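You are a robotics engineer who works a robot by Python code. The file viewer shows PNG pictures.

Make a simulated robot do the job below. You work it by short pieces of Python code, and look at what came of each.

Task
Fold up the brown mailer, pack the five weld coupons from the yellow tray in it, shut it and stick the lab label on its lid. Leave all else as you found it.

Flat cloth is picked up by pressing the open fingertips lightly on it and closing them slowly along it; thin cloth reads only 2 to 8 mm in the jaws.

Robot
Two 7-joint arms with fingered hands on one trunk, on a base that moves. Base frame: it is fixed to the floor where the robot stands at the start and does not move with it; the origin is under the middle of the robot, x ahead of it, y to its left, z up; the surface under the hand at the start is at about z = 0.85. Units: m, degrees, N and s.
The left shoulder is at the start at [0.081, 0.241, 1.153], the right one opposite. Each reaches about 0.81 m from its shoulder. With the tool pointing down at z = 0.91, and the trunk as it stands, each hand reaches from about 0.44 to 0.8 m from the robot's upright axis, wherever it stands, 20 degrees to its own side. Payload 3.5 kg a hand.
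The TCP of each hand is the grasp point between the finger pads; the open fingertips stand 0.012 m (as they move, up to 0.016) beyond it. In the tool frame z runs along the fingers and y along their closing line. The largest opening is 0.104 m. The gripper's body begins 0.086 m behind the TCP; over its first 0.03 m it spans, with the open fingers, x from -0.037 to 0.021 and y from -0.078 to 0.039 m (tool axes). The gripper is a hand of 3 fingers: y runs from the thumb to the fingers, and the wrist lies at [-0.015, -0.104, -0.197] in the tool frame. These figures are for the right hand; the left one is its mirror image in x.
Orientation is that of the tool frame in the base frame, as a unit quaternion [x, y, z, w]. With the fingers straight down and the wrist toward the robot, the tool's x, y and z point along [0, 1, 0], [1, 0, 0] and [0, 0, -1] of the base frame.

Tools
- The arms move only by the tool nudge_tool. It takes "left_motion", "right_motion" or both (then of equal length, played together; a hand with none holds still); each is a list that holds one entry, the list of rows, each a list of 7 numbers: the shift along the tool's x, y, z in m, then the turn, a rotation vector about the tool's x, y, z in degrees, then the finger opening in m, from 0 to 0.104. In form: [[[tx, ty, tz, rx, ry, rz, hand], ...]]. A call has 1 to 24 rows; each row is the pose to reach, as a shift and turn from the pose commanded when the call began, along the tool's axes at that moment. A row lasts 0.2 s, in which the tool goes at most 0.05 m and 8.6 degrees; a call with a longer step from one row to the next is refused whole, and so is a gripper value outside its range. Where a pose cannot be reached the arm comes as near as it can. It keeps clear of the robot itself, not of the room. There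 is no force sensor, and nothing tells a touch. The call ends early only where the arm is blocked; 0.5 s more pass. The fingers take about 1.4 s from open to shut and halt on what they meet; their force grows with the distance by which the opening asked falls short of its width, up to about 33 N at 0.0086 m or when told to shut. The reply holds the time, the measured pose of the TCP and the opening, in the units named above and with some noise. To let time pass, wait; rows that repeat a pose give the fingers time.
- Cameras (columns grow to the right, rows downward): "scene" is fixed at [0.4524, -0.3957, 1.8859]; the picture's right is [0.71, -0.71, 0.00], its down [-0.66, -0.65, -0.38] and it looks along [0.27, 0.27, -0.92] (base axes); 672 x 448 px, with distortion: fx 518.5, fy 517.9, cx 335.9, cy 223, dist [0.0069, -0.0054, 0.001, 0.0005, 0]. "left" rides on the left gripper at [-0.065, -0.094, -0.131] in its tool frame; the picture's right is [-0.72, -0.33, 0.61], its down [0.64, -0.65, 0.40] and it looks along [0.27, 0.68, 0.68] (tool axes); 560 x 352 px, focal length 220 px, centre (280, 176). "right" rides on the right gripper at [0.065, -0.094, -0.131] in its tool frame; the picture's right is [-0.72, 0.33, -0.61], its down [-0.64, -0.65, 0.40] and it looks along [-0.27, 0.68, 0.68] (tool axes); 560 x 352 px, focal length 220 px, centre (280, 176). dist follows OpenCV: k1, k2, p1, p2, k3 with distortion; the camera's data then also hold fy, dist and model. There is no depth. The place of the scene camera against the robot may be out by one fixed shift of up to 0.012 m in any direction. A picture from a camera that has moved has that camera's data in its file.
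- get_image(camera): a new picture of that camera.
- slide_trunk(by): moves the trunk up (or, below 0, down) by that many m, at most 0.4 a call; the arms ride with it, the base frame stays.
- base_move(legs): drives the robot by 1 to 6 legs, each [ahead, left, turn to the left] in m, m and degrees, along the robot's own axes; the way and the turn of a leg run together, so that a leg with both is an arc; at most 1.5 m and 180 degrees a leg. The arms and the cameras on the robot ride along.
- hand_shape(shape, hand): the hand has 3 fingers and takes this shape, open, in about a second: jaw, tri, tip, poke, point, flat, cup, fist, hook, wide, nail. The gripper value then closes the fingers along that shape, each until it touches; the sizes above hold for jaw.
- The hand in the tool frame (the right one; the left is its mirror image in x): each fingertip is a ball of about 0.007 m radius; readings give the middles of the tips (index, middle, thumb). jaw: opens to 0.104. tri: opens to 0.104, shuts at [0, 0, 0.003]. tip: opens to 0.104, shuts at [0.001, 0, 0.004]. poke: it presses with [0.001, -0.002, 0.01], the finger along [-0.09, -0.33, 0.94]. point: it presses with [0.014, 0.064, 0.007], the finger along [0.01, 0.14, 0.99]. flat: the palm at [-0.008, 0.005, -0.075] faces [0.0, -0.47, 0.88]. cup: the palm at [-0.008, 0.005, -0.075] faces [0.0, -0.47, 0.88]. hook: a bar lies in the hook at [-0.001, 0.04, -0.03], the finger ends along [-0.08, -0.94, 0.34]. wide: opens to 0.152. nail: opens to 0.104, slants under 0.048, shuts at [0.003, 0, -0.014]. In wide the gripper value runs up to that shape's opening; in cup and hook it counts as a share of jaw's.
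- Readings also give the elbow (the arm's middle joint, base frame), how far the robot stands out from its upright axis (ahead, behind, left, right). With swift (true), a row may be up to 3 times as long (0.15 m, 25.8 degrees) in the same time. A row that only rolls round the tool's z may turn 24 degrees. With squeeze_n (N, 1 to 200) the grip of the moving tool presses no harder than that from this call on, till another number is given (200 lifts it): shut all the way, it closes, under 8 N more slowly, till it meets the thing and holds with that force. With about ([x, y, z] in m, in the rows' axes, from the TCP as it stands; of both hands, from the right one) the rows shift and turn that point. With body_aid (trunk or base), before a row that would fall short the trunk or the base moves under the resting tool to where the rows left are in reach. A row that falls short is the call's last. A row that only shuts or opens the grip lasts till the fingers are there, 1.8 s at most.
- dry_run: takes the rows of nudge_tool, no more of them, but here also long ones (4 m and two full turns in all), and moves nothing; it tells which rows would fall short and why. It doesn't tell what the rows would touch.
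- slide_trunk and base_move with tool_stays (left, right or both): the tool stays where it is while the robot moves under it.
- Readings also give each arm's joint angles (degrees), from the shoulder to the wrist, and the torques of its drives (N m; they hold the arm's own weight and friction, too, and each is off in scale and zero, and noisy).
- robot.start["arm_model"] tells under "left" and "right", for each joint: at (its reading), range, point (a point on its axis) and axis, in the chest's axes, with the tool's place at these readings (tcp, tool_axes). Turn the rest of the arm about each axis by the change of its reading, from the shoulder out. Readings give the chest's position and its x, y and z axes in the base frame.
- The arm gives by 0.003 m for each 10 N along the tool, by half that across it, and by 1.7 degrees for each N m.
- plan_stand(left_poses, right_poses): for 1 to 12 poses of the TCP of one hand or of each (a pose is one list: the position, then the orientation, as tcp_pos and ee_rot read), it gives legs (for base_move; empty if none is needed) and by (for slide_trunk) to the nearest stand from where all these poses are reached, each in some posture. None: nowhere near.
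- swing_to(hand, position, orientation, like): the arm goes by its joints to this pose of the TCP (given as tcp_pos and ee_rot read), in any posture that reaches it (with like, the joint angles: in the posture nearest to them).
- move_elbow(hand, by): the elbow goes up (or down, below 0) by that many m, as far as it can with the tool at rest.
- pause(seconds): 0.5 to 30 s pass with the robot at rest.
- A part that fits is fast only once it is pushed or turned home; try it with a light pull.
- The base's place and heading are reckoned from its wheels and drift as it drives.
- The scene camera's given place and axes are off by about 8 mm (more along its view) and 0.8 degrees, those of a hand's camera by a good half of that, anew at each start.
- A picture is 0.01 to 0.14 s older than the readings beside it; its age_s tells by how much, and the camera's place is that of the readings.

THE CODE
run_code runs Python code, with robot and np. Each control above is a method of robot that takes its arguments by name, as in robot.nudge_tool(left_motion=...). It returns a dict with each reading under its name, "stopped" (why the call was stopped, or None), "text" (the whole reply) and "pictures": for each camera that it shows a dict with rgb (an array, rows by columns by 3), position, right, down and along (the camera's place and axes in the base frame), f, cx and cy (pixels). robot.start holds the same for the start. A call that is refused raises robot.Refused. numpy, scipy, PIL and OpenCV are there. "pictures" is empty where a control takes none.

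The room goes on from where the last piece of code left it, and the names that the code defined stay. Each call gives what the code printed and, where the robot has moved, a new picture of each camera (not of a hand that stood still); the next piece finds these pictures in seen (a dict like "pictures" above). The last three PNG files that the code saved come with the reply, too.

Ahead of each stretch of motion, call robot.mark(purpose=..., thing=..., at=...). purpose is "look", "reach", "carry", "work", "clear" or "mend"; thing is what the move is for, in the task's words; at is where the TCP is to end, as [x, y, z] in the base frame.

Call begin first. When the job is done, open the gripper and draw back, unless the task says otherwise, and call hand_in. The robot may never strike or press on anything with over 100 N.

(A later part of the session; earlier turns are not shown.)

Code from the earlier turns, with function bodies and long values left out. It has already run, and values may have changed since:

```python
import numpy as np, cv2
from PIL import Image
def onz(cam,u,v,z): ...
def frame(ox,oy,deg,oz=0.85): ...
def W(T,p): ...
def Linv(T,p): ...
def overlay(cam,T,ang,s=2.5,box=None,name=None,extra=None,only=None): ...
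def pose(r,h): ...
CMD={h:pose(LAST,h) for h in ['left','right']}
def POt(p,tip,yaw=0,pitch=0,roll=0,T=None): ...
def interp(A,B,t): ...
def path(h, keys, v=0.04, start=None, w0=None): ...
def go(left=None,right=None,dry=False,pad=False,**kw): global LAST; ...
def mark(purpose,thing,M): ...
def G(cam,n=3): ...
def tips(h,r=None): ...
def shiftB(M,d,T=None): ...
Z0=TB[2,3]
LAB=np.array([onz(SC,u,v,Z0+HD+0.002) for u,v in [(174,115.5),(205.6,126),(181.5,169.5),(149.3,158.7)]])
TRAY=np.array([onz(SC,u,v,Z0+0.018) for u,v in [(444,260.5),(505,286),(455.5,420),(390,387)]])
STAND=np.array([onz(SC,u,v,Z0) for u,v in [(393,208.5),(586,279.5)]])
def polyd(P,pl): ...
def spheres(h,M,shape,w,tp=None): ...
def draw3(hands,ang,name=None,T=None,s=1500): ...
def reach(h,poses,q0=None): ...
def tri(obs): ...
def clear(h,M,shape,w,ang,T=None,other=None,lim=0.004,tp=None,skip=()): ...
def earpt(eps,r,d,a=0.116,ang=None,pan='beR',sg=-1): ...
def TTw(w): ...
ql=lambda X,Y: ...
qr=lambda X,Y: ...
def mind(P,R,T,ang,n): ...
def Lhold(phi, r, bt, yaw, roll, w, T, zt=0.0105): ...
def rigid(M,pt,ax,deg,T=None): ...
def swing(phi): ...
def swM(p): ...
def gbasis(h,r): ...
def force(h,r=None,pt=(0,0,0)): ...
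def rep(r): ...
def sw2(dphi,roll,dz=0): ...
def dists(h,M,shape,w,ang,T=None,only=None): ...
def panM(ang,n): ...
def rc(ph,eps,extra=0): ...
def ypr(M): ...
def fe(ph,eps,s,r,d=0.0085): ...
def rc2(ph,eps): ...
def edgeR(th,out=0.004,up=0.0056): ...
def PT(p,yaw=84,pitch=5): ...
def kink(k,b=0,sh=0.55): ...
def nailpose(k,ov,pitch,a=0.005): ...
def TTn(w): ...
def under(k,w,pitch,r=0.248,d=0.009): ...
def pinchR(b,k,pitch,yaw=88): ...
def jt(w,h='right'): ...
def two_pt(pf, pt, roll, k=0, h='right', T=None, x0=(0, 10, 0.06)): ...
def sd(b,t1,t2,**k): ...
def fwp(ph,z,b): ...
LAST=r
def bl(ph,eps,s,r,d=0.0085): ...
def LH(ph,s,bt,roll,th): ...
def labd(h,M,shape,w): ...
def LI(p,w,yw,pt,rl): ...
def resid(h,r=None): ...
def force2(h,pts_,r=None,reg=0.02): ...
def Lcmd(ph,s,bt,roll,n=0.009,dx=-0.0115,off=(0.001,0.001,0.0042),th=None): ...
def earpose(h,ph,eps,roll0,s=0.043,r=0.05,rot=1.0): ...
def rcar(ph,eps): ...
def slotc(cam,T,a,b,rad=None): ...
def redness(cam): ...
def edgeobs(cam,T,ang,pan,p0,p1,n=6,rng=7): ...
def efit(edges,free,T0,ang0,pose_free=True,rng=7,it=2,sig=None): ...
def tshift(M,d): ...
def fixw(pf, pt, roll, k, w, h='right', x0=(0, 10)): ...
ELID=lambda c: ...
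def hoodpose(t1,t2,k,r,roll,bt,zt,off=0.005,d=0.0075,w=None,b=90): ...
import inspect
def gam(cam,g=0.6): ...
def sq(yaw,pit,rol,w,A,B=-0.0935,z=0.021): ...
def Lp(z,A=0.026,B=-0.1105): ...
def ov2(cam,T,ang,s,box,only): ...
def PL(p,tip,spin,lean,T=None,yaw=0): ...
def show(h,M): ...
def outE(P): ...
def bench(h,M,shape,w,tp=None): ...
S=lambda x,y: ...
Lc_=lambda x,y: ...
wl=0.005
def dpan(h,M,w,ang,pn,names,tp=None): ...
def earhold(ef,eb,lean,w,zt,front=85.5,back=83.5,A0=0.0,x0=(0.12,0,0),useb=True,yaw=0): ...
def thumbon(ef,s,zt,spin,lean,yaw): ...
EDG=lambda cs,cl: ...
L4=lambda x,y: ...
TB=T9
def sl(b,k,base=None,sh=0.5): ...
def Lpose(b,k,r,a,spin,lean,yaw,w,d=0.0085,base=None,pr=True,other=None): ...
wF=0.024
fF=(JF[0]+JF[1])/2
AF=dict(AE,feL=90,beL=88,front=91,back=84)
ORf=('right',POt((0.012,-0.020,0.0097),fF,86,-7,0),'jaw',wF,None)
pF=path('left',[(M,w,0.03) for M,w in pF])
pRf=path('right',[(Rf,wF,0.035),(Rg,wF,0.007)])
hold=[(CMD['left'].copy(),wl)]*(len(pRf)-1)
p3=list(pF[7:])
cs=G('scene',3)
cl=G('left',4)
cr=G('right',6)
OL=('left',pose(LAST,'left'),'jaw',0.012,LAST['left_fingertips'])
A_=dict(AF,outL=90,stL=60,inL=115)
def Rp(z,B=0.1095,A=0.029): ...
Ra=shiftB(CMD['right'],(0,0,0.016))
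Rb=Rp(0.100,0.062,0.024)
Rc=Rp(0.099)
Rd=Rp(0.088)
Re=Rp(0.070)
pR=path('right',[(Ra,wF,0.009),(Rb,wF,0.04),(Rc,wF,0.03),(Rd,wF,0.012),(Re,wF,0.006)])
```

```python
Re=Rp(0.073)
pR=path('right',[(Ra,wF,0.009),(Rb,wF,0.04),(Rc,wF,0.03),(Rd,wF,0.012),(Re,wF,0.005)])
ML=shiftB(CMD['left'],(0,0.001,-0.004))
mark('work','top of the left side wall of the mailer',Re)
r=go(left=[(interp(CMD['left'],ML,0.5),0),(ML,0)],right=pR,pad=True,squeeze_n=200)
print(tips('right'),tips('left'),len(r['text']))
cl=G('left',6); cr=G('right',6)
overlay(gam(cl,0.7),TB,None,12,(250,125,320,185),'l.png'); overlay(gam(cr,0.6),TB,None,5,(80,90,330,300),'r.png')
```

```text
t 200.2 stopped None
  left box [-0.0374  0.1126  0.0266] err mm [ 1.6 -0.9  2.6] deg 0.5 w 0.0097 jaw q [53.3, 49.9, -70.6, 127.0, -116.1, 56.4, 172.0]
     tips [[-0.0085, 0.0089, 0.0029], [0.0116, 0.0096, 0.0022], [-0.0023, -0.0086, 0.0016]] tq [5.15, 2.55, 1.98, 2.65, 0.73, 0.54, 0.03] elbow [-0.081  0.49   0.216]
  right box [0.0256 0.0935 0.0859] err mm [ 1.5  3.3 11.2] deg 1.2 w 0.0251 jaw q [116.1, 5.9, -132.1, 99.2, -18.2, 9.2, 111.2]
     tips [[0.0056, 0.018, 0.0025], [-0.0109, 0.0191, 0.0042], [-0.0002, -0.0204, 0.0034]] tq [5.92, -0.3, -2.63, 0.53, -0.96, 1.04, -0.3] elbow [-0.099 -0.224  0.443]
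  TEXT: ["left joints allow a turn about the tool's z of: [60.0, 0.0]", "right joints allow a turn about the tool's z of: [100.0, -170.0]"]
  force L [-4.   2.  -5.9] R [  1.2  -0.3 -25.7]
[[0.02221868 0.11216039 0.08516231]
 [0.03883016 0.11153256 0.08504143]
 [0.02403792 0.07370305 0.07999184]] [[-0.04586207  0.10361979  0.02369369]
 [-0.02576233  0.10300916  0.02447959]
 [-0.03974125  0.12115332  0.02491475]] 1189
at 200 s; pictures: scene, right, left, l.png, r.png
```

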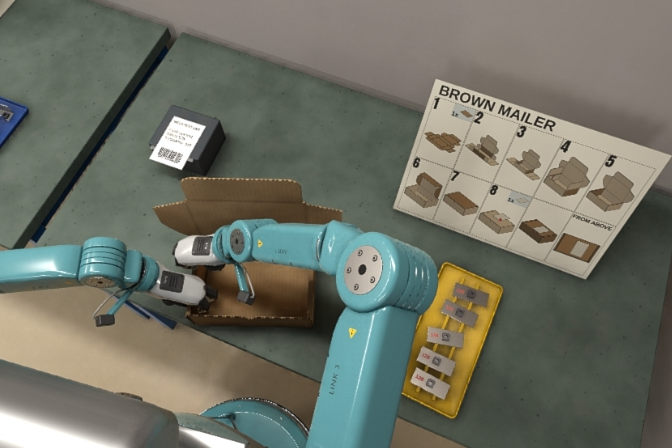

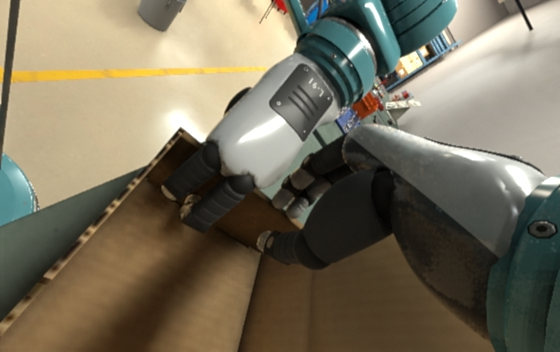

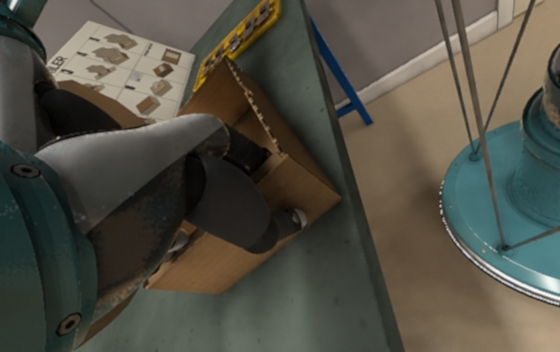

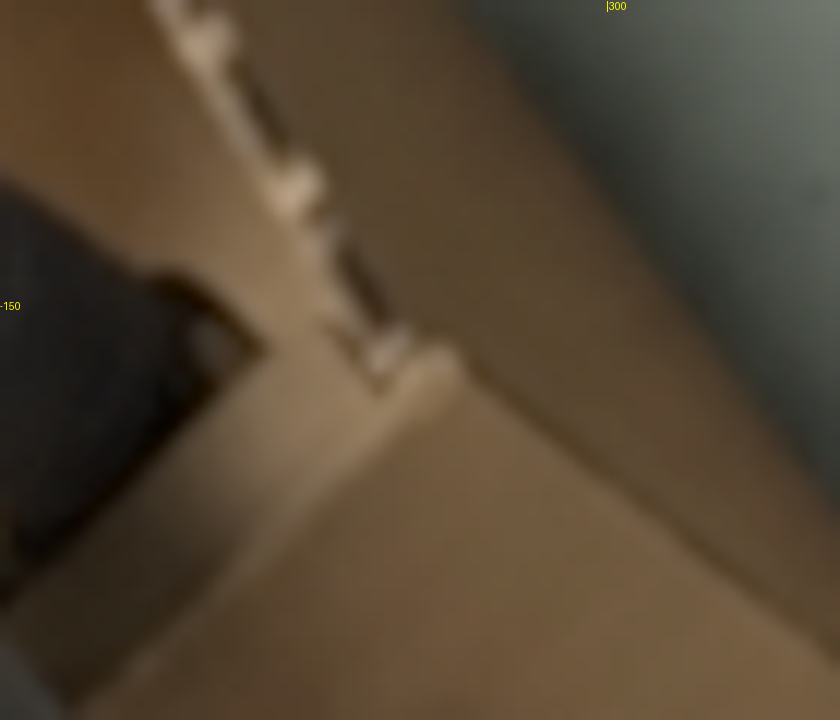

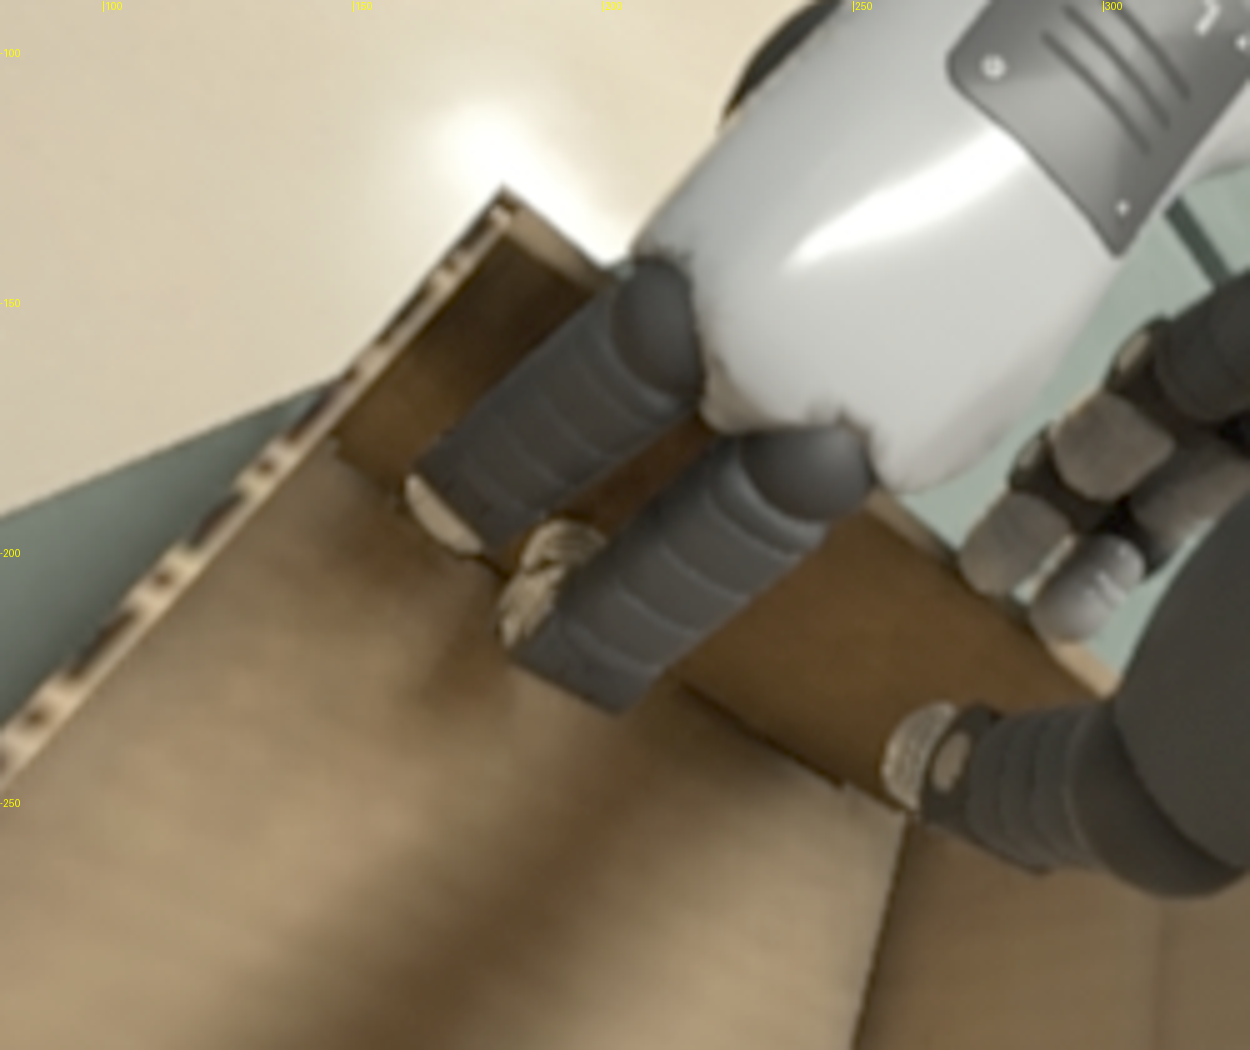

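```python
MR=shiftB(CMD['right'],(0,-0.0025,-0.002)); ML=shiftB(CMD['left'],(0.001,-0.0005,0.001))
r=go(left=[(ML,0)]*3,right=[(MR,wF)]*3,squeeze_n=10)
print(tips('right'),tips('left'),len(r['text']))
cl=G('left',6); cr=G('right',6)
overlay(gam(cl,0.7),TB,None,12,(250,125,320,185),'l.png'); overlay(gam(cr,0.6),TB,None,5,(80,90,330,300),'r.png')
```

```text
t 201.2 stopped None
  left box [-0.0379  0.1113  0.0263] err mm [ 0.1 -1.7  1.3] deg 0.3 w 0.0125 jaw q [53.3, 49.7, -70.7, 127.0, -115.8, 56.7, 172.0]
     tips [[-0.006, 0.0094, 0.003], [0.0116, 0.0096, 0.0022], [-0.0007, -0.0098, 0.0016]] tq [6.98, 1.96, 4.21, 1.52, -0.11, -0.17, -0.06] elbow [-0.079  0.491  0.217]
  right box [0.0258 0.0918 0.0862] err mm [ 1.7  4.2 13.5] deg 1.6 w 0.0246 jaw q [115.7, 6.6, -131.8, 99.3, -18.4, 9.4, 110.8]
     tips [[0.0061, 0.0185, 0.004], [-0.0109, 0.0191, 0.0042], [-0.0002, -0.0204, 0.0034]] tq [4.63, -0.74, -3.43, 0.83, -0.99, 1.13, -0.38] elbow [-0.098 -0.229  0.442]
  TEXT: ["left joints allow a turn about the tool's z of: [60.0, 0.0]", "right joints allow a turn about the tool's z of: [100.0, -170.0]"]
  force L [ 0.7 -0.4 -4.7] R [  1.4   0.4 -29.1]
[[0.02213256 0.11121022 0.08414365]
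 [0.03903695 0.10982546 0.08545679]
 [0.02418307 0.07205524 0.08015082]] [[-0.04394137  0.10187072  0.02331496]
 [-0.02634157  0.10168338  0.02412232]
 [-0.03865177  0.12107951  0.02463131]] 1190
at 201 s; pictures: scene, l.png, r.png
```

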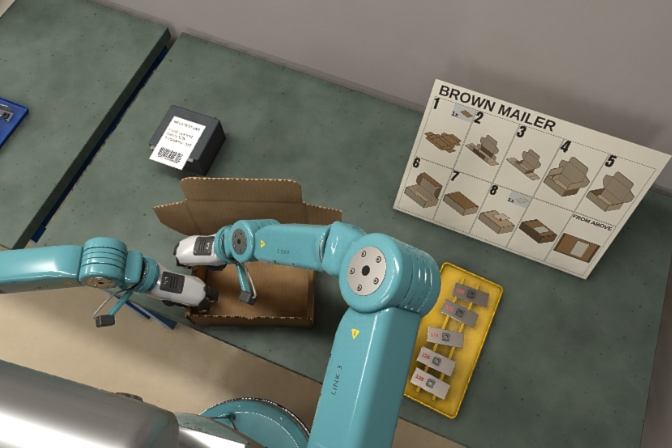

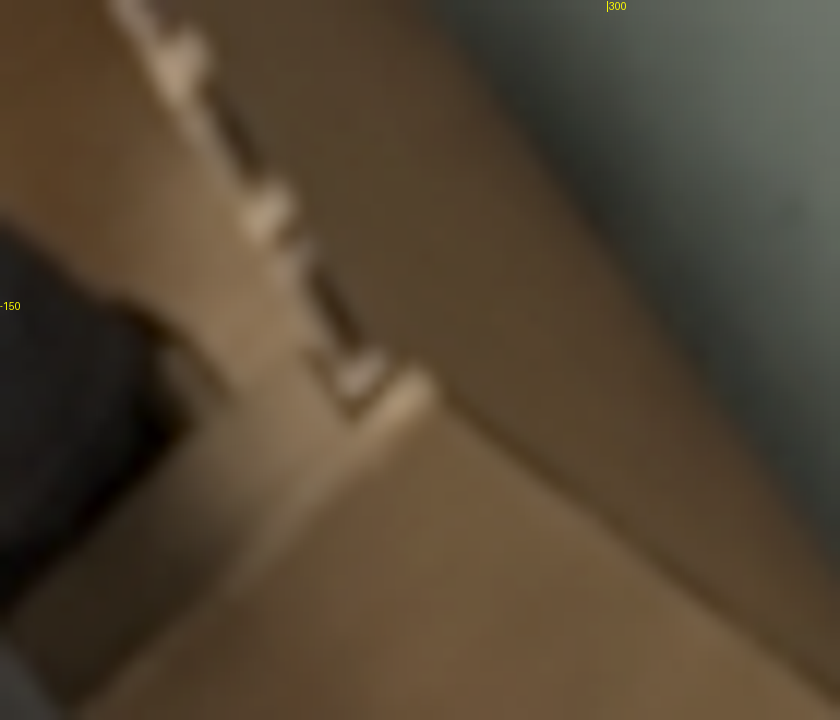

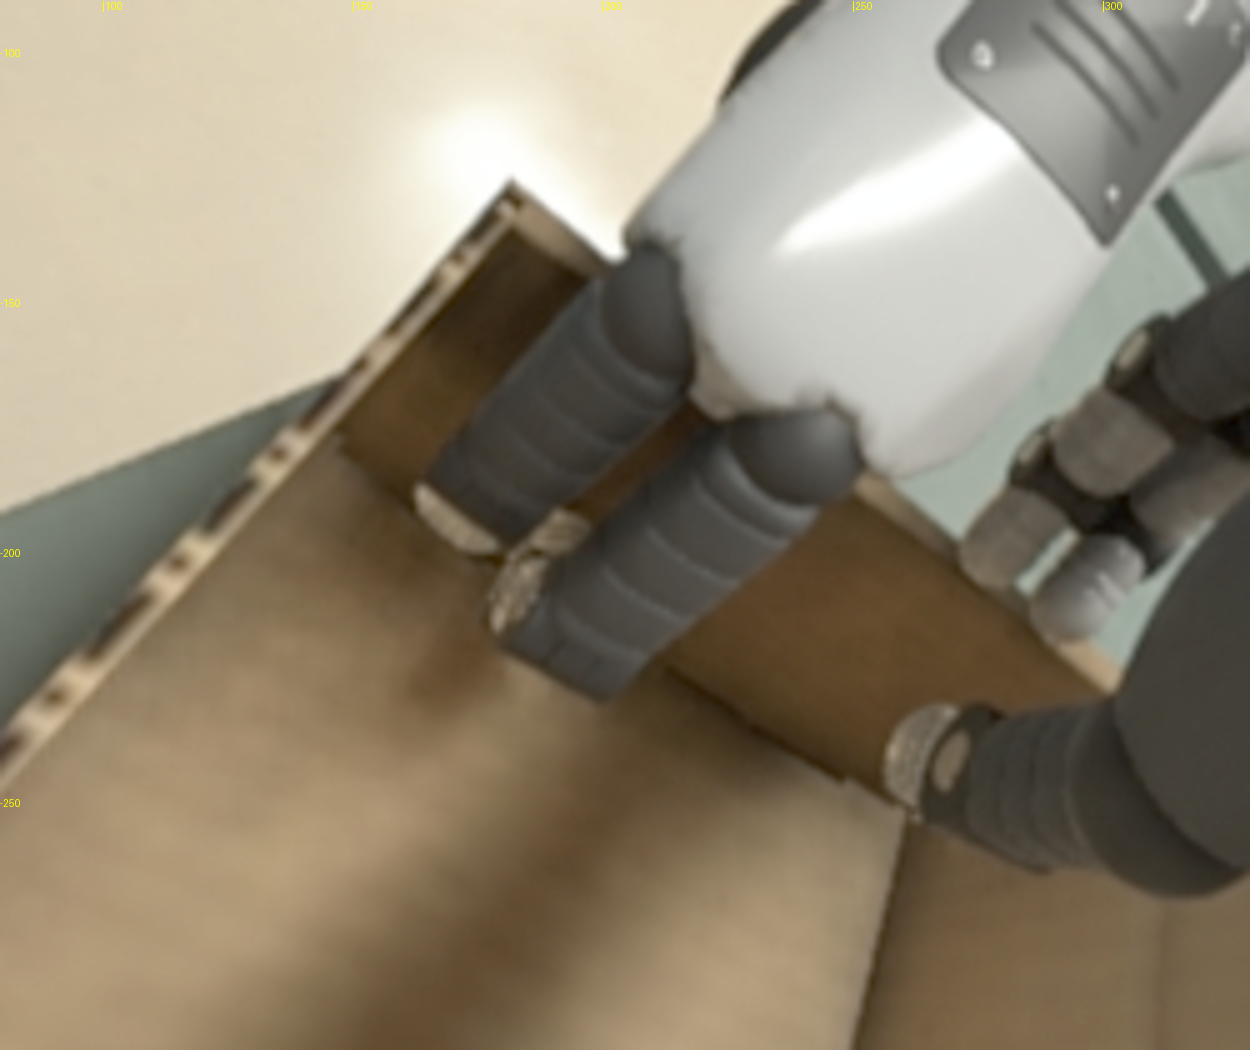

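```python
cl=G('left',10); cr=G('right',10)
ims=[]
for cam,box in [(cl,(258,135,298,175)),(cr,(168,115,208,155))]:
    ims.append(overlay(gam(cam,0.7),TB,None,14,box))
    for t1 in (90,65): ims.append(ov2(gam(cam,0.7),TB,dict(AF,outL=90,stL=t1,inL=181-t1,front=91),14,box,['stL','outL','inL']))
I=Image.new('RGB',(1680,1120))
for i,m in enumerate(ims): I.paste(m,((i%3)*560,(i//3)*560))
I.save('l.png')
overlay(gam(cr,0.55),TB,None,14,(205,210,270,262),'r.png')
```

```text
at 201 s; pictures: l.png, r.png
```

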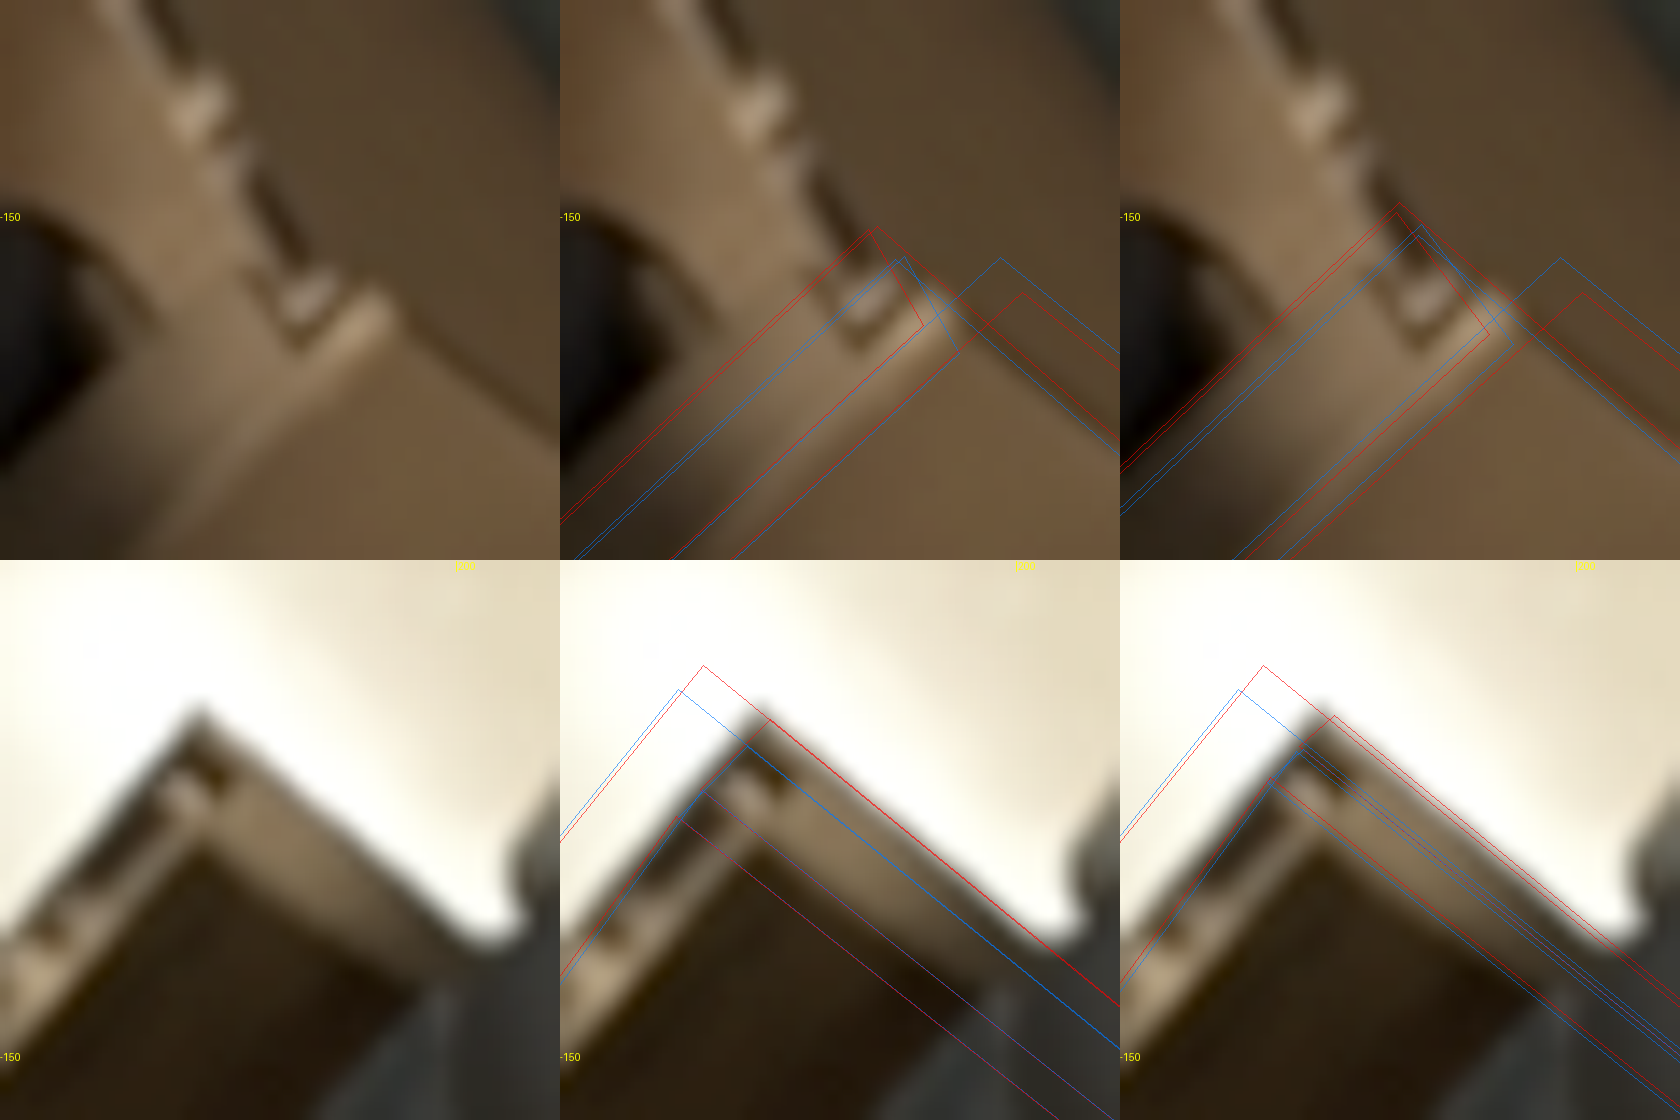

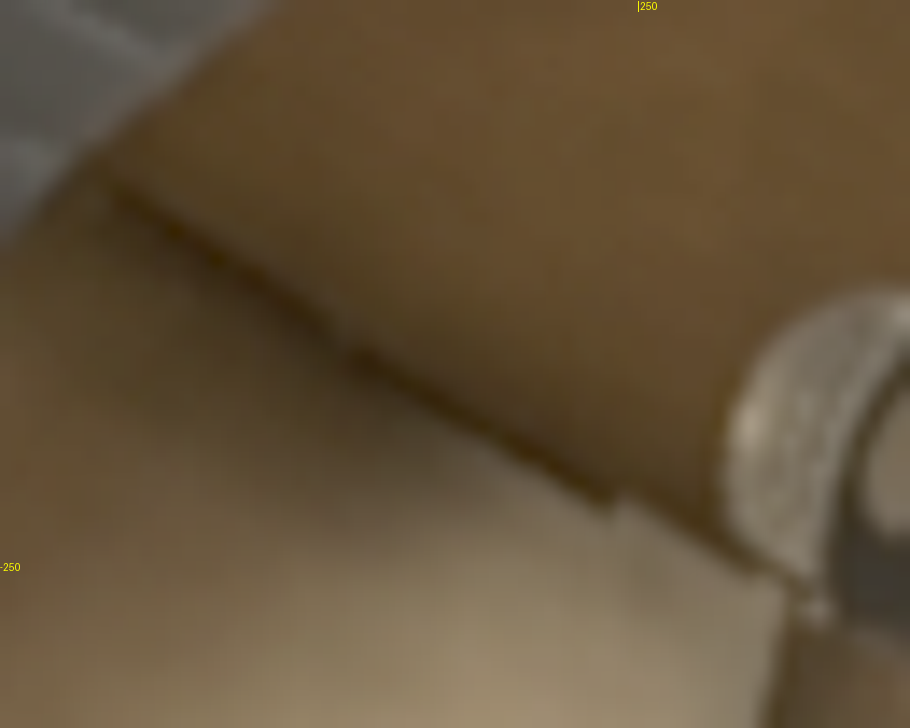

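```python
ML=shiftB(CMD['left'],(0,-0.0005,0.001))
mark('work','left side wall of the mailer',ML)
r=go(left=[(ML,0.012),(ML,0.024)],squeeze_n=200)
print(tips('right'),tips('left'),len(r['text']))
cl=G('left',6); cr=G('right',8)
overlay(gam(cr,0.55),TB,None,14,(205,210,270,262),'r2.png'); overlay(gam(cr,0.6),TB,None,5,(80,90,330,300),'r.png')
```

```text
t 202.7 stopped None
  left box [-0.0383  0.1116  0.0235] err mm [-0.3 -0.8 -2.5] deg 0.2 w 0.0219 jaw q [53.2, 49.7, -70.9, 126.8, -116.0, 56.7, 171.9]
     tips [[-0.0064, 0.0186, 0.0033], [0.0106, 0.0178, 0.0045], [-0.0002, -0.0187, 0.0032]] tq [8.6, 2.04, 5.65, 2.94, 0.11, -0.61, 0.02] elbow [-0.078  0.49   0.218]
  right box [0.026  0.092  0.0862] err mm [ 1.9  4.4 13.5] deg 1.6 w 0.0246 jaw q [115.7, 6.6, -131.8, 99.4, -18.4, 9.4, 110.8]
     tips [[0.0061, 0.0185, 0.004], [-0.0109, 0.0191, 0.0042], [-0.0002, -0.0204, 0.0034]] tq [5.54, -1.1, -3.69, 0.43, -0.95, 1.04, -0.29] elbow [-0.098 -0.229  0.442]
  TEXT: ["left joints allow a turn about the tool's z of: [60.0, 0.0]"]
  force L [0.2 0.7 1.8] R [  1.7   0.2 -28.7]
[[0.02233967 0.11142727 0.08414365]
 [0.03924405 0.1100425  0.08545679]
 [0.02439018 0.07227228 0.08015082]] [[-0.04475634  0.09304201  0.02021262]
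 [-0.02775789  0.09380523  0.01896756]
 [-0.03847843  0.13032909  0.02025491]] 1126
at 203 s; pictures: scene, left, r2.png, r.png
```

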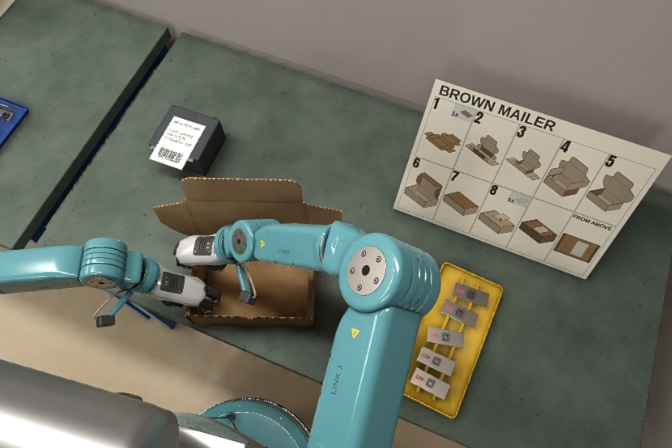

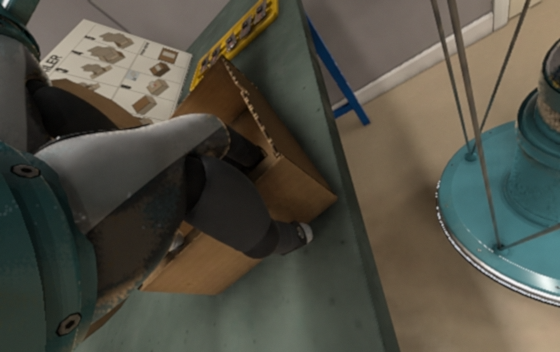

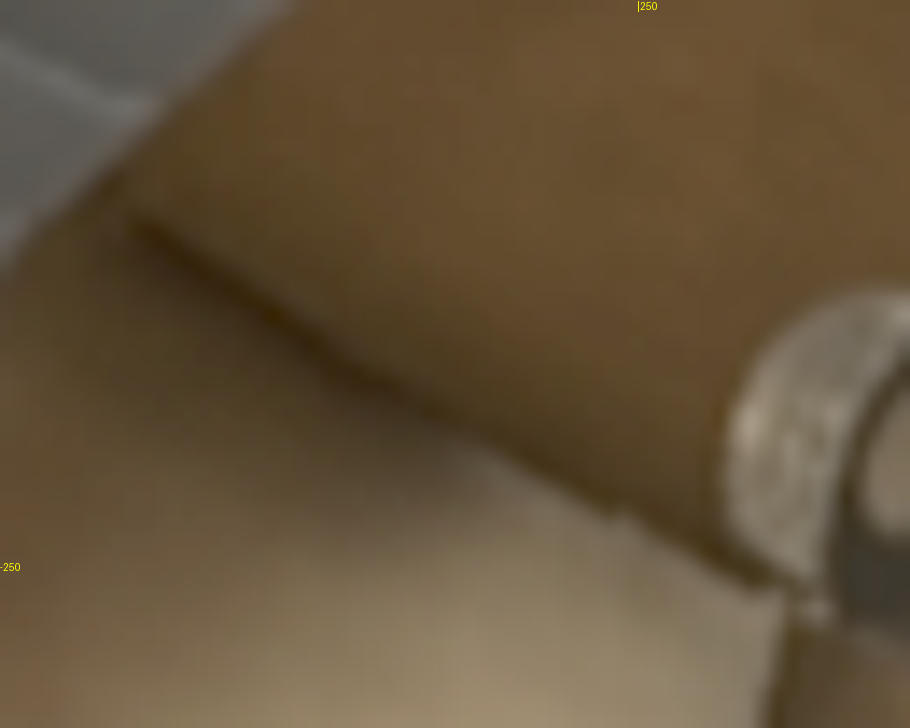

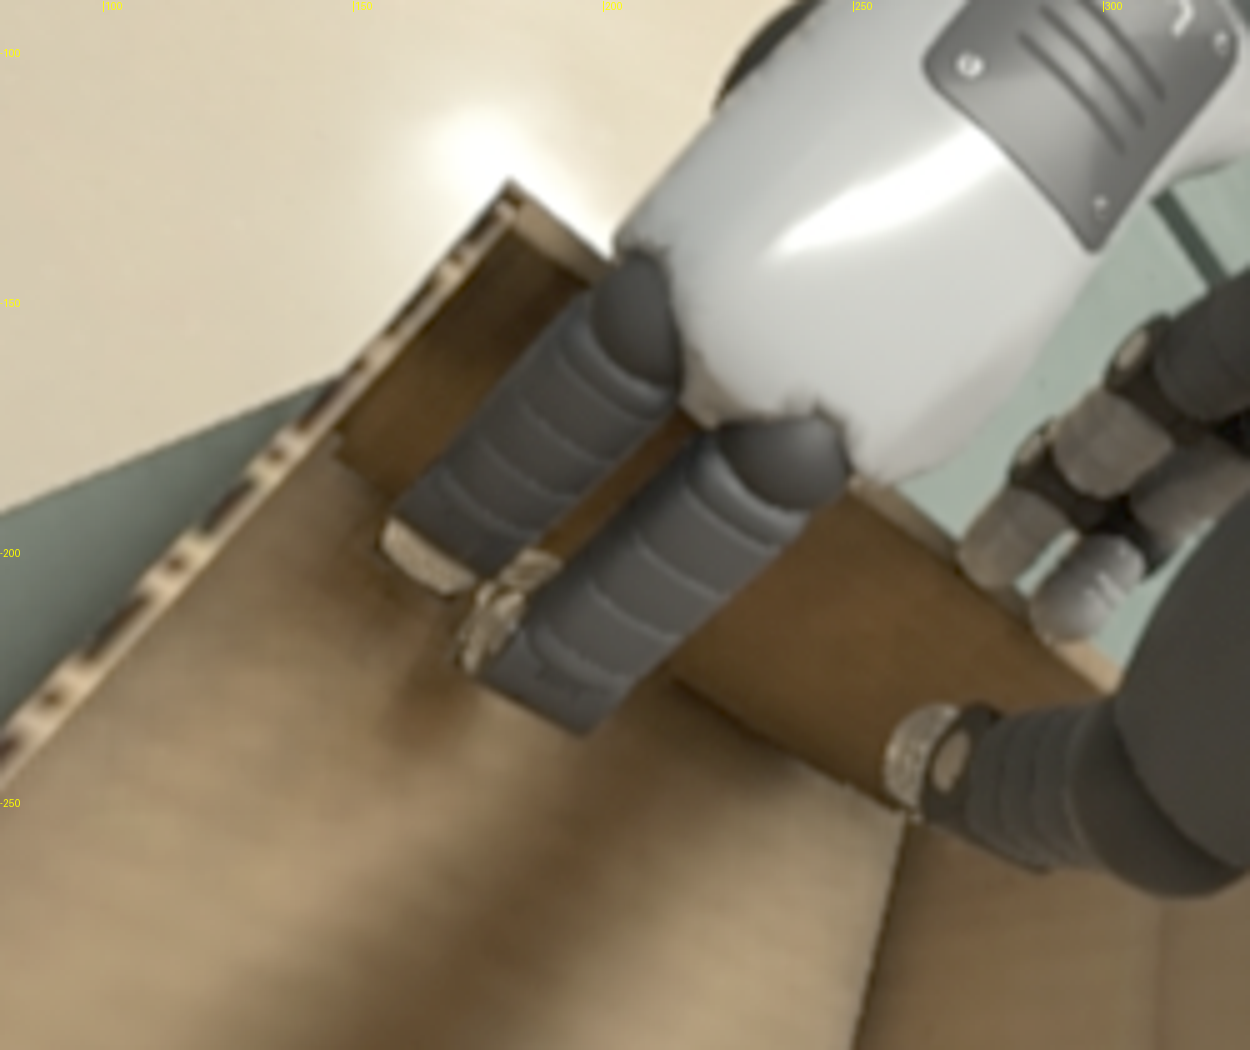

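```python
cs=G('scene',12)
overlay(cs,TB,None,8,(385,255,515,425),'s.png')
cl=G('left',6)
overlay(gam(cl,0.8),TB,None,10,(185,0,290,90),'l.png')
```

```text
at 203 s; pictures: s.png, l.png
```

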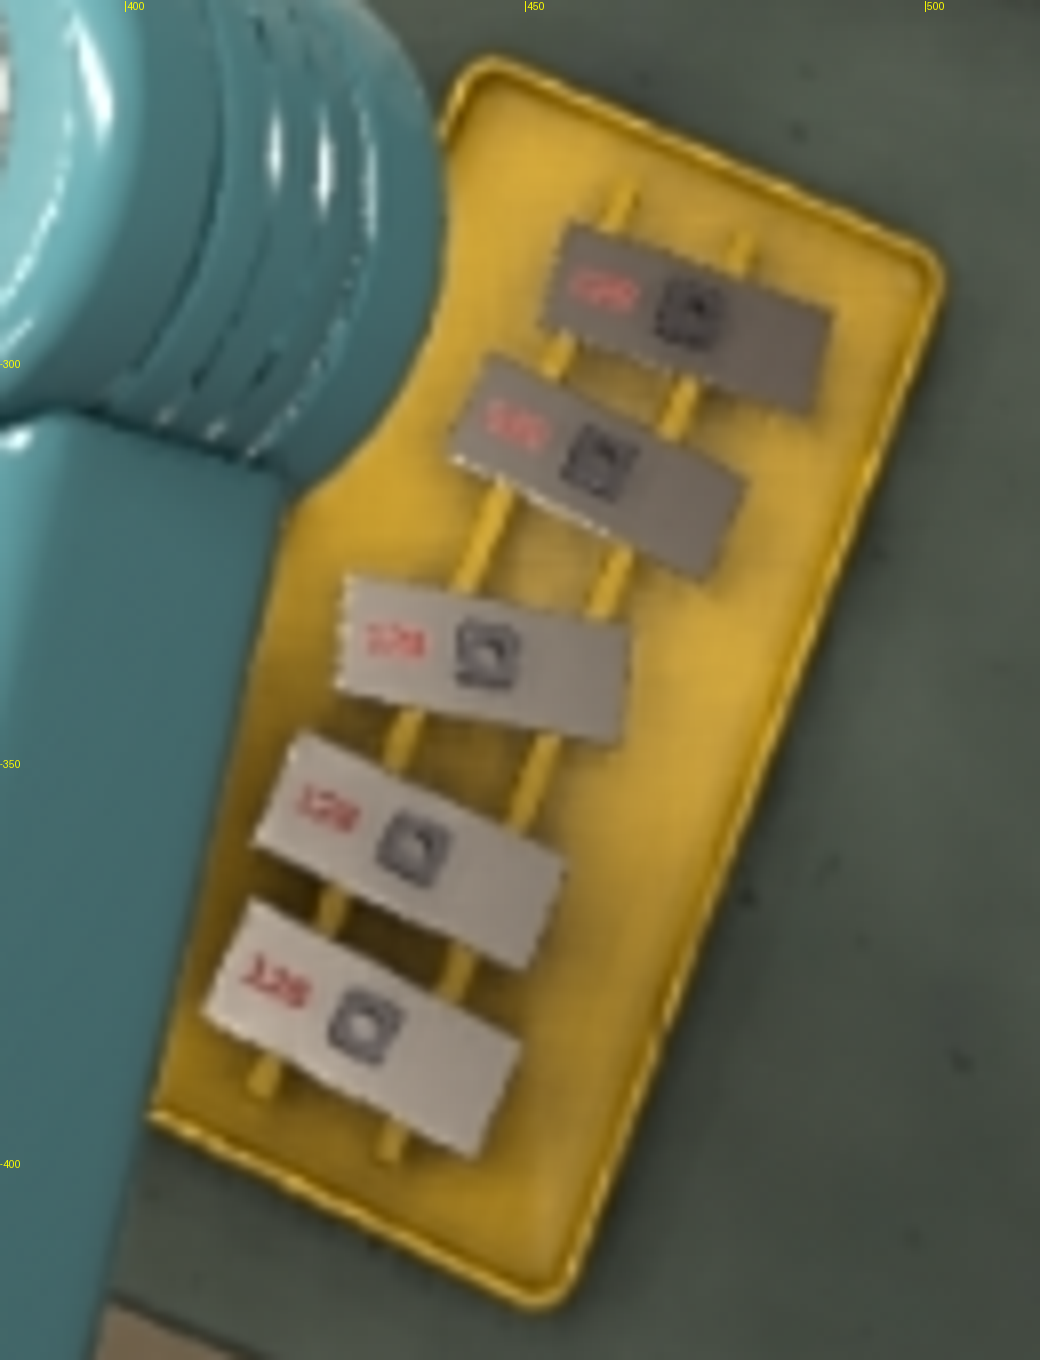

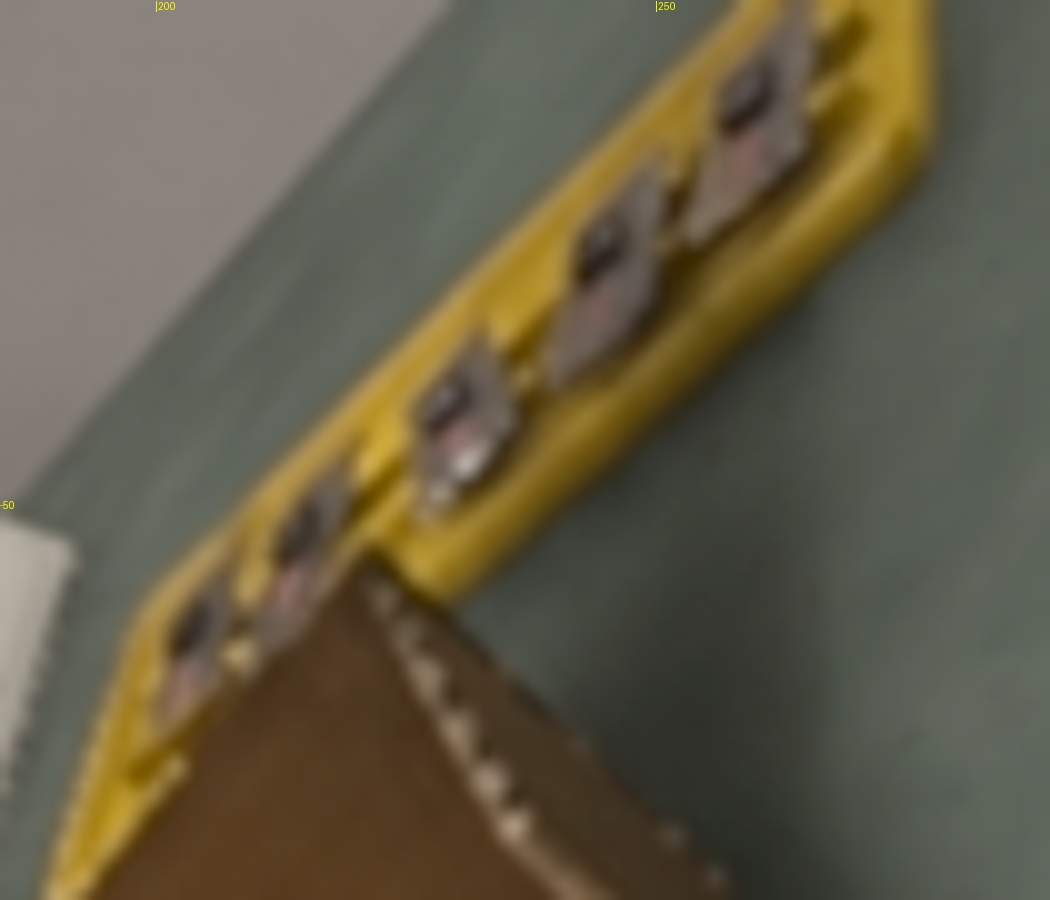

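```python
S8=lambda x,y:(385+x/8-0.44,255+y/8-0.44); L10=lambda x,y:(185+x/10-0.45,y/10-0.45)
CC=[[(566,220),(835,313),(812,417),(541,323)],[(492,350),(749,483),(706,585),(448,456)],[(346,573),(632,624),(622,745),(334,692)],[(300,728),(569,860),(523,971),(251,842)],[(255,897),(521,1047),(473,1161),(201,1012)]]
NS=[(690,312),(598,462),(487,652),(412,848),(364,1025)]; NL=[(188,632),(300,530),(447,402),(600,248),(748,92)]
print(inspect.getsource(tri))
for a,b in zip(NS,NL):
    p=tri([(cs,*S8(*a)),(cl,*L10(*b))]) if 'obs' in inspect.getsource(tri) else None
    print(p)
```

```text
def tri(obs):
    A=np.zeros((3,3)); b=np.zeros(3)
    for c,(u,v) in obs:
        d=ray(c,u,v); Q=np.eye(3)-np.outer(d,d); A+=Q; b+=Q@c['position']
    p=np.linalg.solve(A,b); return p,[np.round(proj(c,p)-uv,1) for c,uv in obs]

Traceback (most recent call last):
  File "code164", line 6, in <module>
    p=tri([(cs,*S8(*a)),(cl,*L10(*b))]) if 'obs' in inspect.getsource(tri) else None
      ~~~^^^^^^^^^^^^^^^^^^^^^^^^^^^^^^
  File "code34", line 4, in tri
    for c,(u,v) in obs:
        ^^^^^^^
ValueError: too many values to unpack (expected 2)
at 203 s; pictures: none, as the robot has not moved
```

```python
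for a,b in zip(NS,NL):
    p,res=tri([(cs,np.array(S8(*a))),(cl,np.array(L10(*b)))]); print(np.round(p-[0,0,Z0],4),res)
for (i,j,b) in [(3,0,(548,385)),(4,0,(692,240)),(2,0,(430,520))]:
    p,res=tri([(cs,np.array(S8(*CC[i][j]))),(cl,np.array(L10(*b)))]); print('corner',np.round(p-[0,0,Z0],4),res)
rx,ry,rh=LAST['robot x, y, heading']; TR=frame(rx,ry,rh,Z0)
def coupons(zc):
    out=[]
    for c in CC:
        P=np.array([onz(cs,*S8(*p),Z0+zc) for p in c]); ctr=P.mean(0); ax=(P[0]+P[3]-P[1]-P[2])/2; wd=(P[0]+P[1]-P[2]-P[3])/2
        out.append(frame(ctr[0],ctr[1],np.degrees(np.arctan2(ax[1],ax[0]))-90,Z0+zc))
        print(np.round(Linv(TR,ctr),4),'len',round(np.linalg.norm(ax),4),'wid',round(np.linalg.norm(wd),4),'dir',round(np.degrees(np.arctan2(ax[1],ax[0]))-rh,1))
    return out
CP=coupons(0.02)
print(np.round(Linv(TR,TB[:3,3]),4),np.degrees(np.arctan2(TB[1,0],TB[0,0]))-rh,np.round(Linv(TR,TRAY),3),np.round(Linv(TR,LAB),3),np.round(Linv(TR,np.array(STAND)),3))
```

```text
[ 0.8432 -0.3876  0.0148] [array([-0. , -0.1]), array([ 0.1, -0.1])]
[ 0.7963 -0.3971  0.0156] [array([0. , 0.3]), array([-0.2,  0.1])]
[ 0.7414 -0.4085  0.0155] [array([-0. ,  0.1]), array([-0.,  0.])]
[ 0.6935 -0.4264  0.0161] [array([ 0. , -0.2]), array([ 0.2, -0.1])]
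[ 0.6545 -0.4457  0.0165] [array([ 0., -0.]), array([ 0., -0.])]
corner [ 0.6957 -0.3889  0.0136] [array([ 0. , -0.1]), array([ 0.1, -0.1])]
corner [ 0.6584 -0.4082  0.0133] [array([ 0. , -0.1]), array([ 0.1, -0. ])]
corner [ 0.7324 -0.3716  0.0112] [array([0., 0.]), array([-0.,  0.])]
[ 0.4915 -0.4355  0.02  ] len 0.0695 wid 0.0281 dir 83.7
[ 0.4482 -0.4192  0.02  ] len 0.0687 wid 0.0292 dir 75.5
[ 0.3951 -0.399   0.02  ] len 0.0697 wid 0.0294 dir 93.5
[ 0.346  -0.3891  0.02  ] len 0.0691 wid 0.0294 dir 77.8
[ 0.3029 -0.3848  0.02  ] len 0.0692 wid 0.0292 dir 74.8
[ 0.3989 -0.0113  0.    ] 11.558415887822449 [[ 0.55  -0.373  0.018]
 [ 0.526 -0.501  0.018]
 [ 0.25  -0.442  0.018]
 [ 0.278 -0.314  0.018]] [[0.717 0.263 0.078]
 [0.708 0.187 0.078]
 [0.594 0.199 0.078]
 [0.602 0.274 0.078]] [[ 0.649 -0.248  0.   ]
 [ 0.587 -0.667  0.   ]]
at 203 s; pictures: none, as the robot has not moved
```

```python
Ra=shiftB(CMD['right'],(0,0.003,0.020)); Rb=shiftB(Ra,(-0.012,-0.05,0.02))
mark('clear','top of the left side wall of the mailer',Rb)
r=go(right=path('right',[(Ra,wF,0.011),(Rb,wF,0.045)]))
cs=G('scene',4); cl=G('left',6); cr=G('right',8)
overlay(gam(cr,0.6),TB,None,5,(130,50,380,280),'r.png'); overlay(gam(cl,0.7),TB,None,8,(230,110,350,215),'l.png')
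```

```text
t 204.8 stopped None
  left box [-0.0379  0.1123  0.0246] err mm [ 0.1 -0.1 -1.4] deg 0.3 w 0.0225 jaw q [53.4, 49.7, -70.7, 127.1, -115.9, 56.9, 172.1]
     tips [[-0.0064, 0.0186, 0.0033], [0.0111, 0.0192, 0.0033], [0.0001, -0.0199, 0.003]] tq [8.61, 1.75, 5.57, 2.94, 0.11, -0.61, -0.03] elbow [-0.078  0.491  0.219]
  right box [0.0131 0.0393 0.112 ] err mm [ 1.  -1.3 -0.7] deg 0.3 w 0.0248 jaw q [122.2, 15.6, -133.3, 107.4, -22.3, 12.7, 112.9]
     tips [[0.0061, 0.0185, 0.004], [-0.0109, 0.0191, 0.0042], [-0.0002, -0.0204, 0.0034]] tq [15.24, 0.62, 4.94, -2.12, -0.12, -0.38, 0.23] elbow [-0.12  -0.27   0.468]
  TEXT: ["right joints allow a turn about the tool's z of: [180.0, -360.0]"]
  force L [0.2 0.5 1.4] R [ 1.4  0.1 -1.6]
at 205 s; pictures: scene, right, r.png, l.png
```

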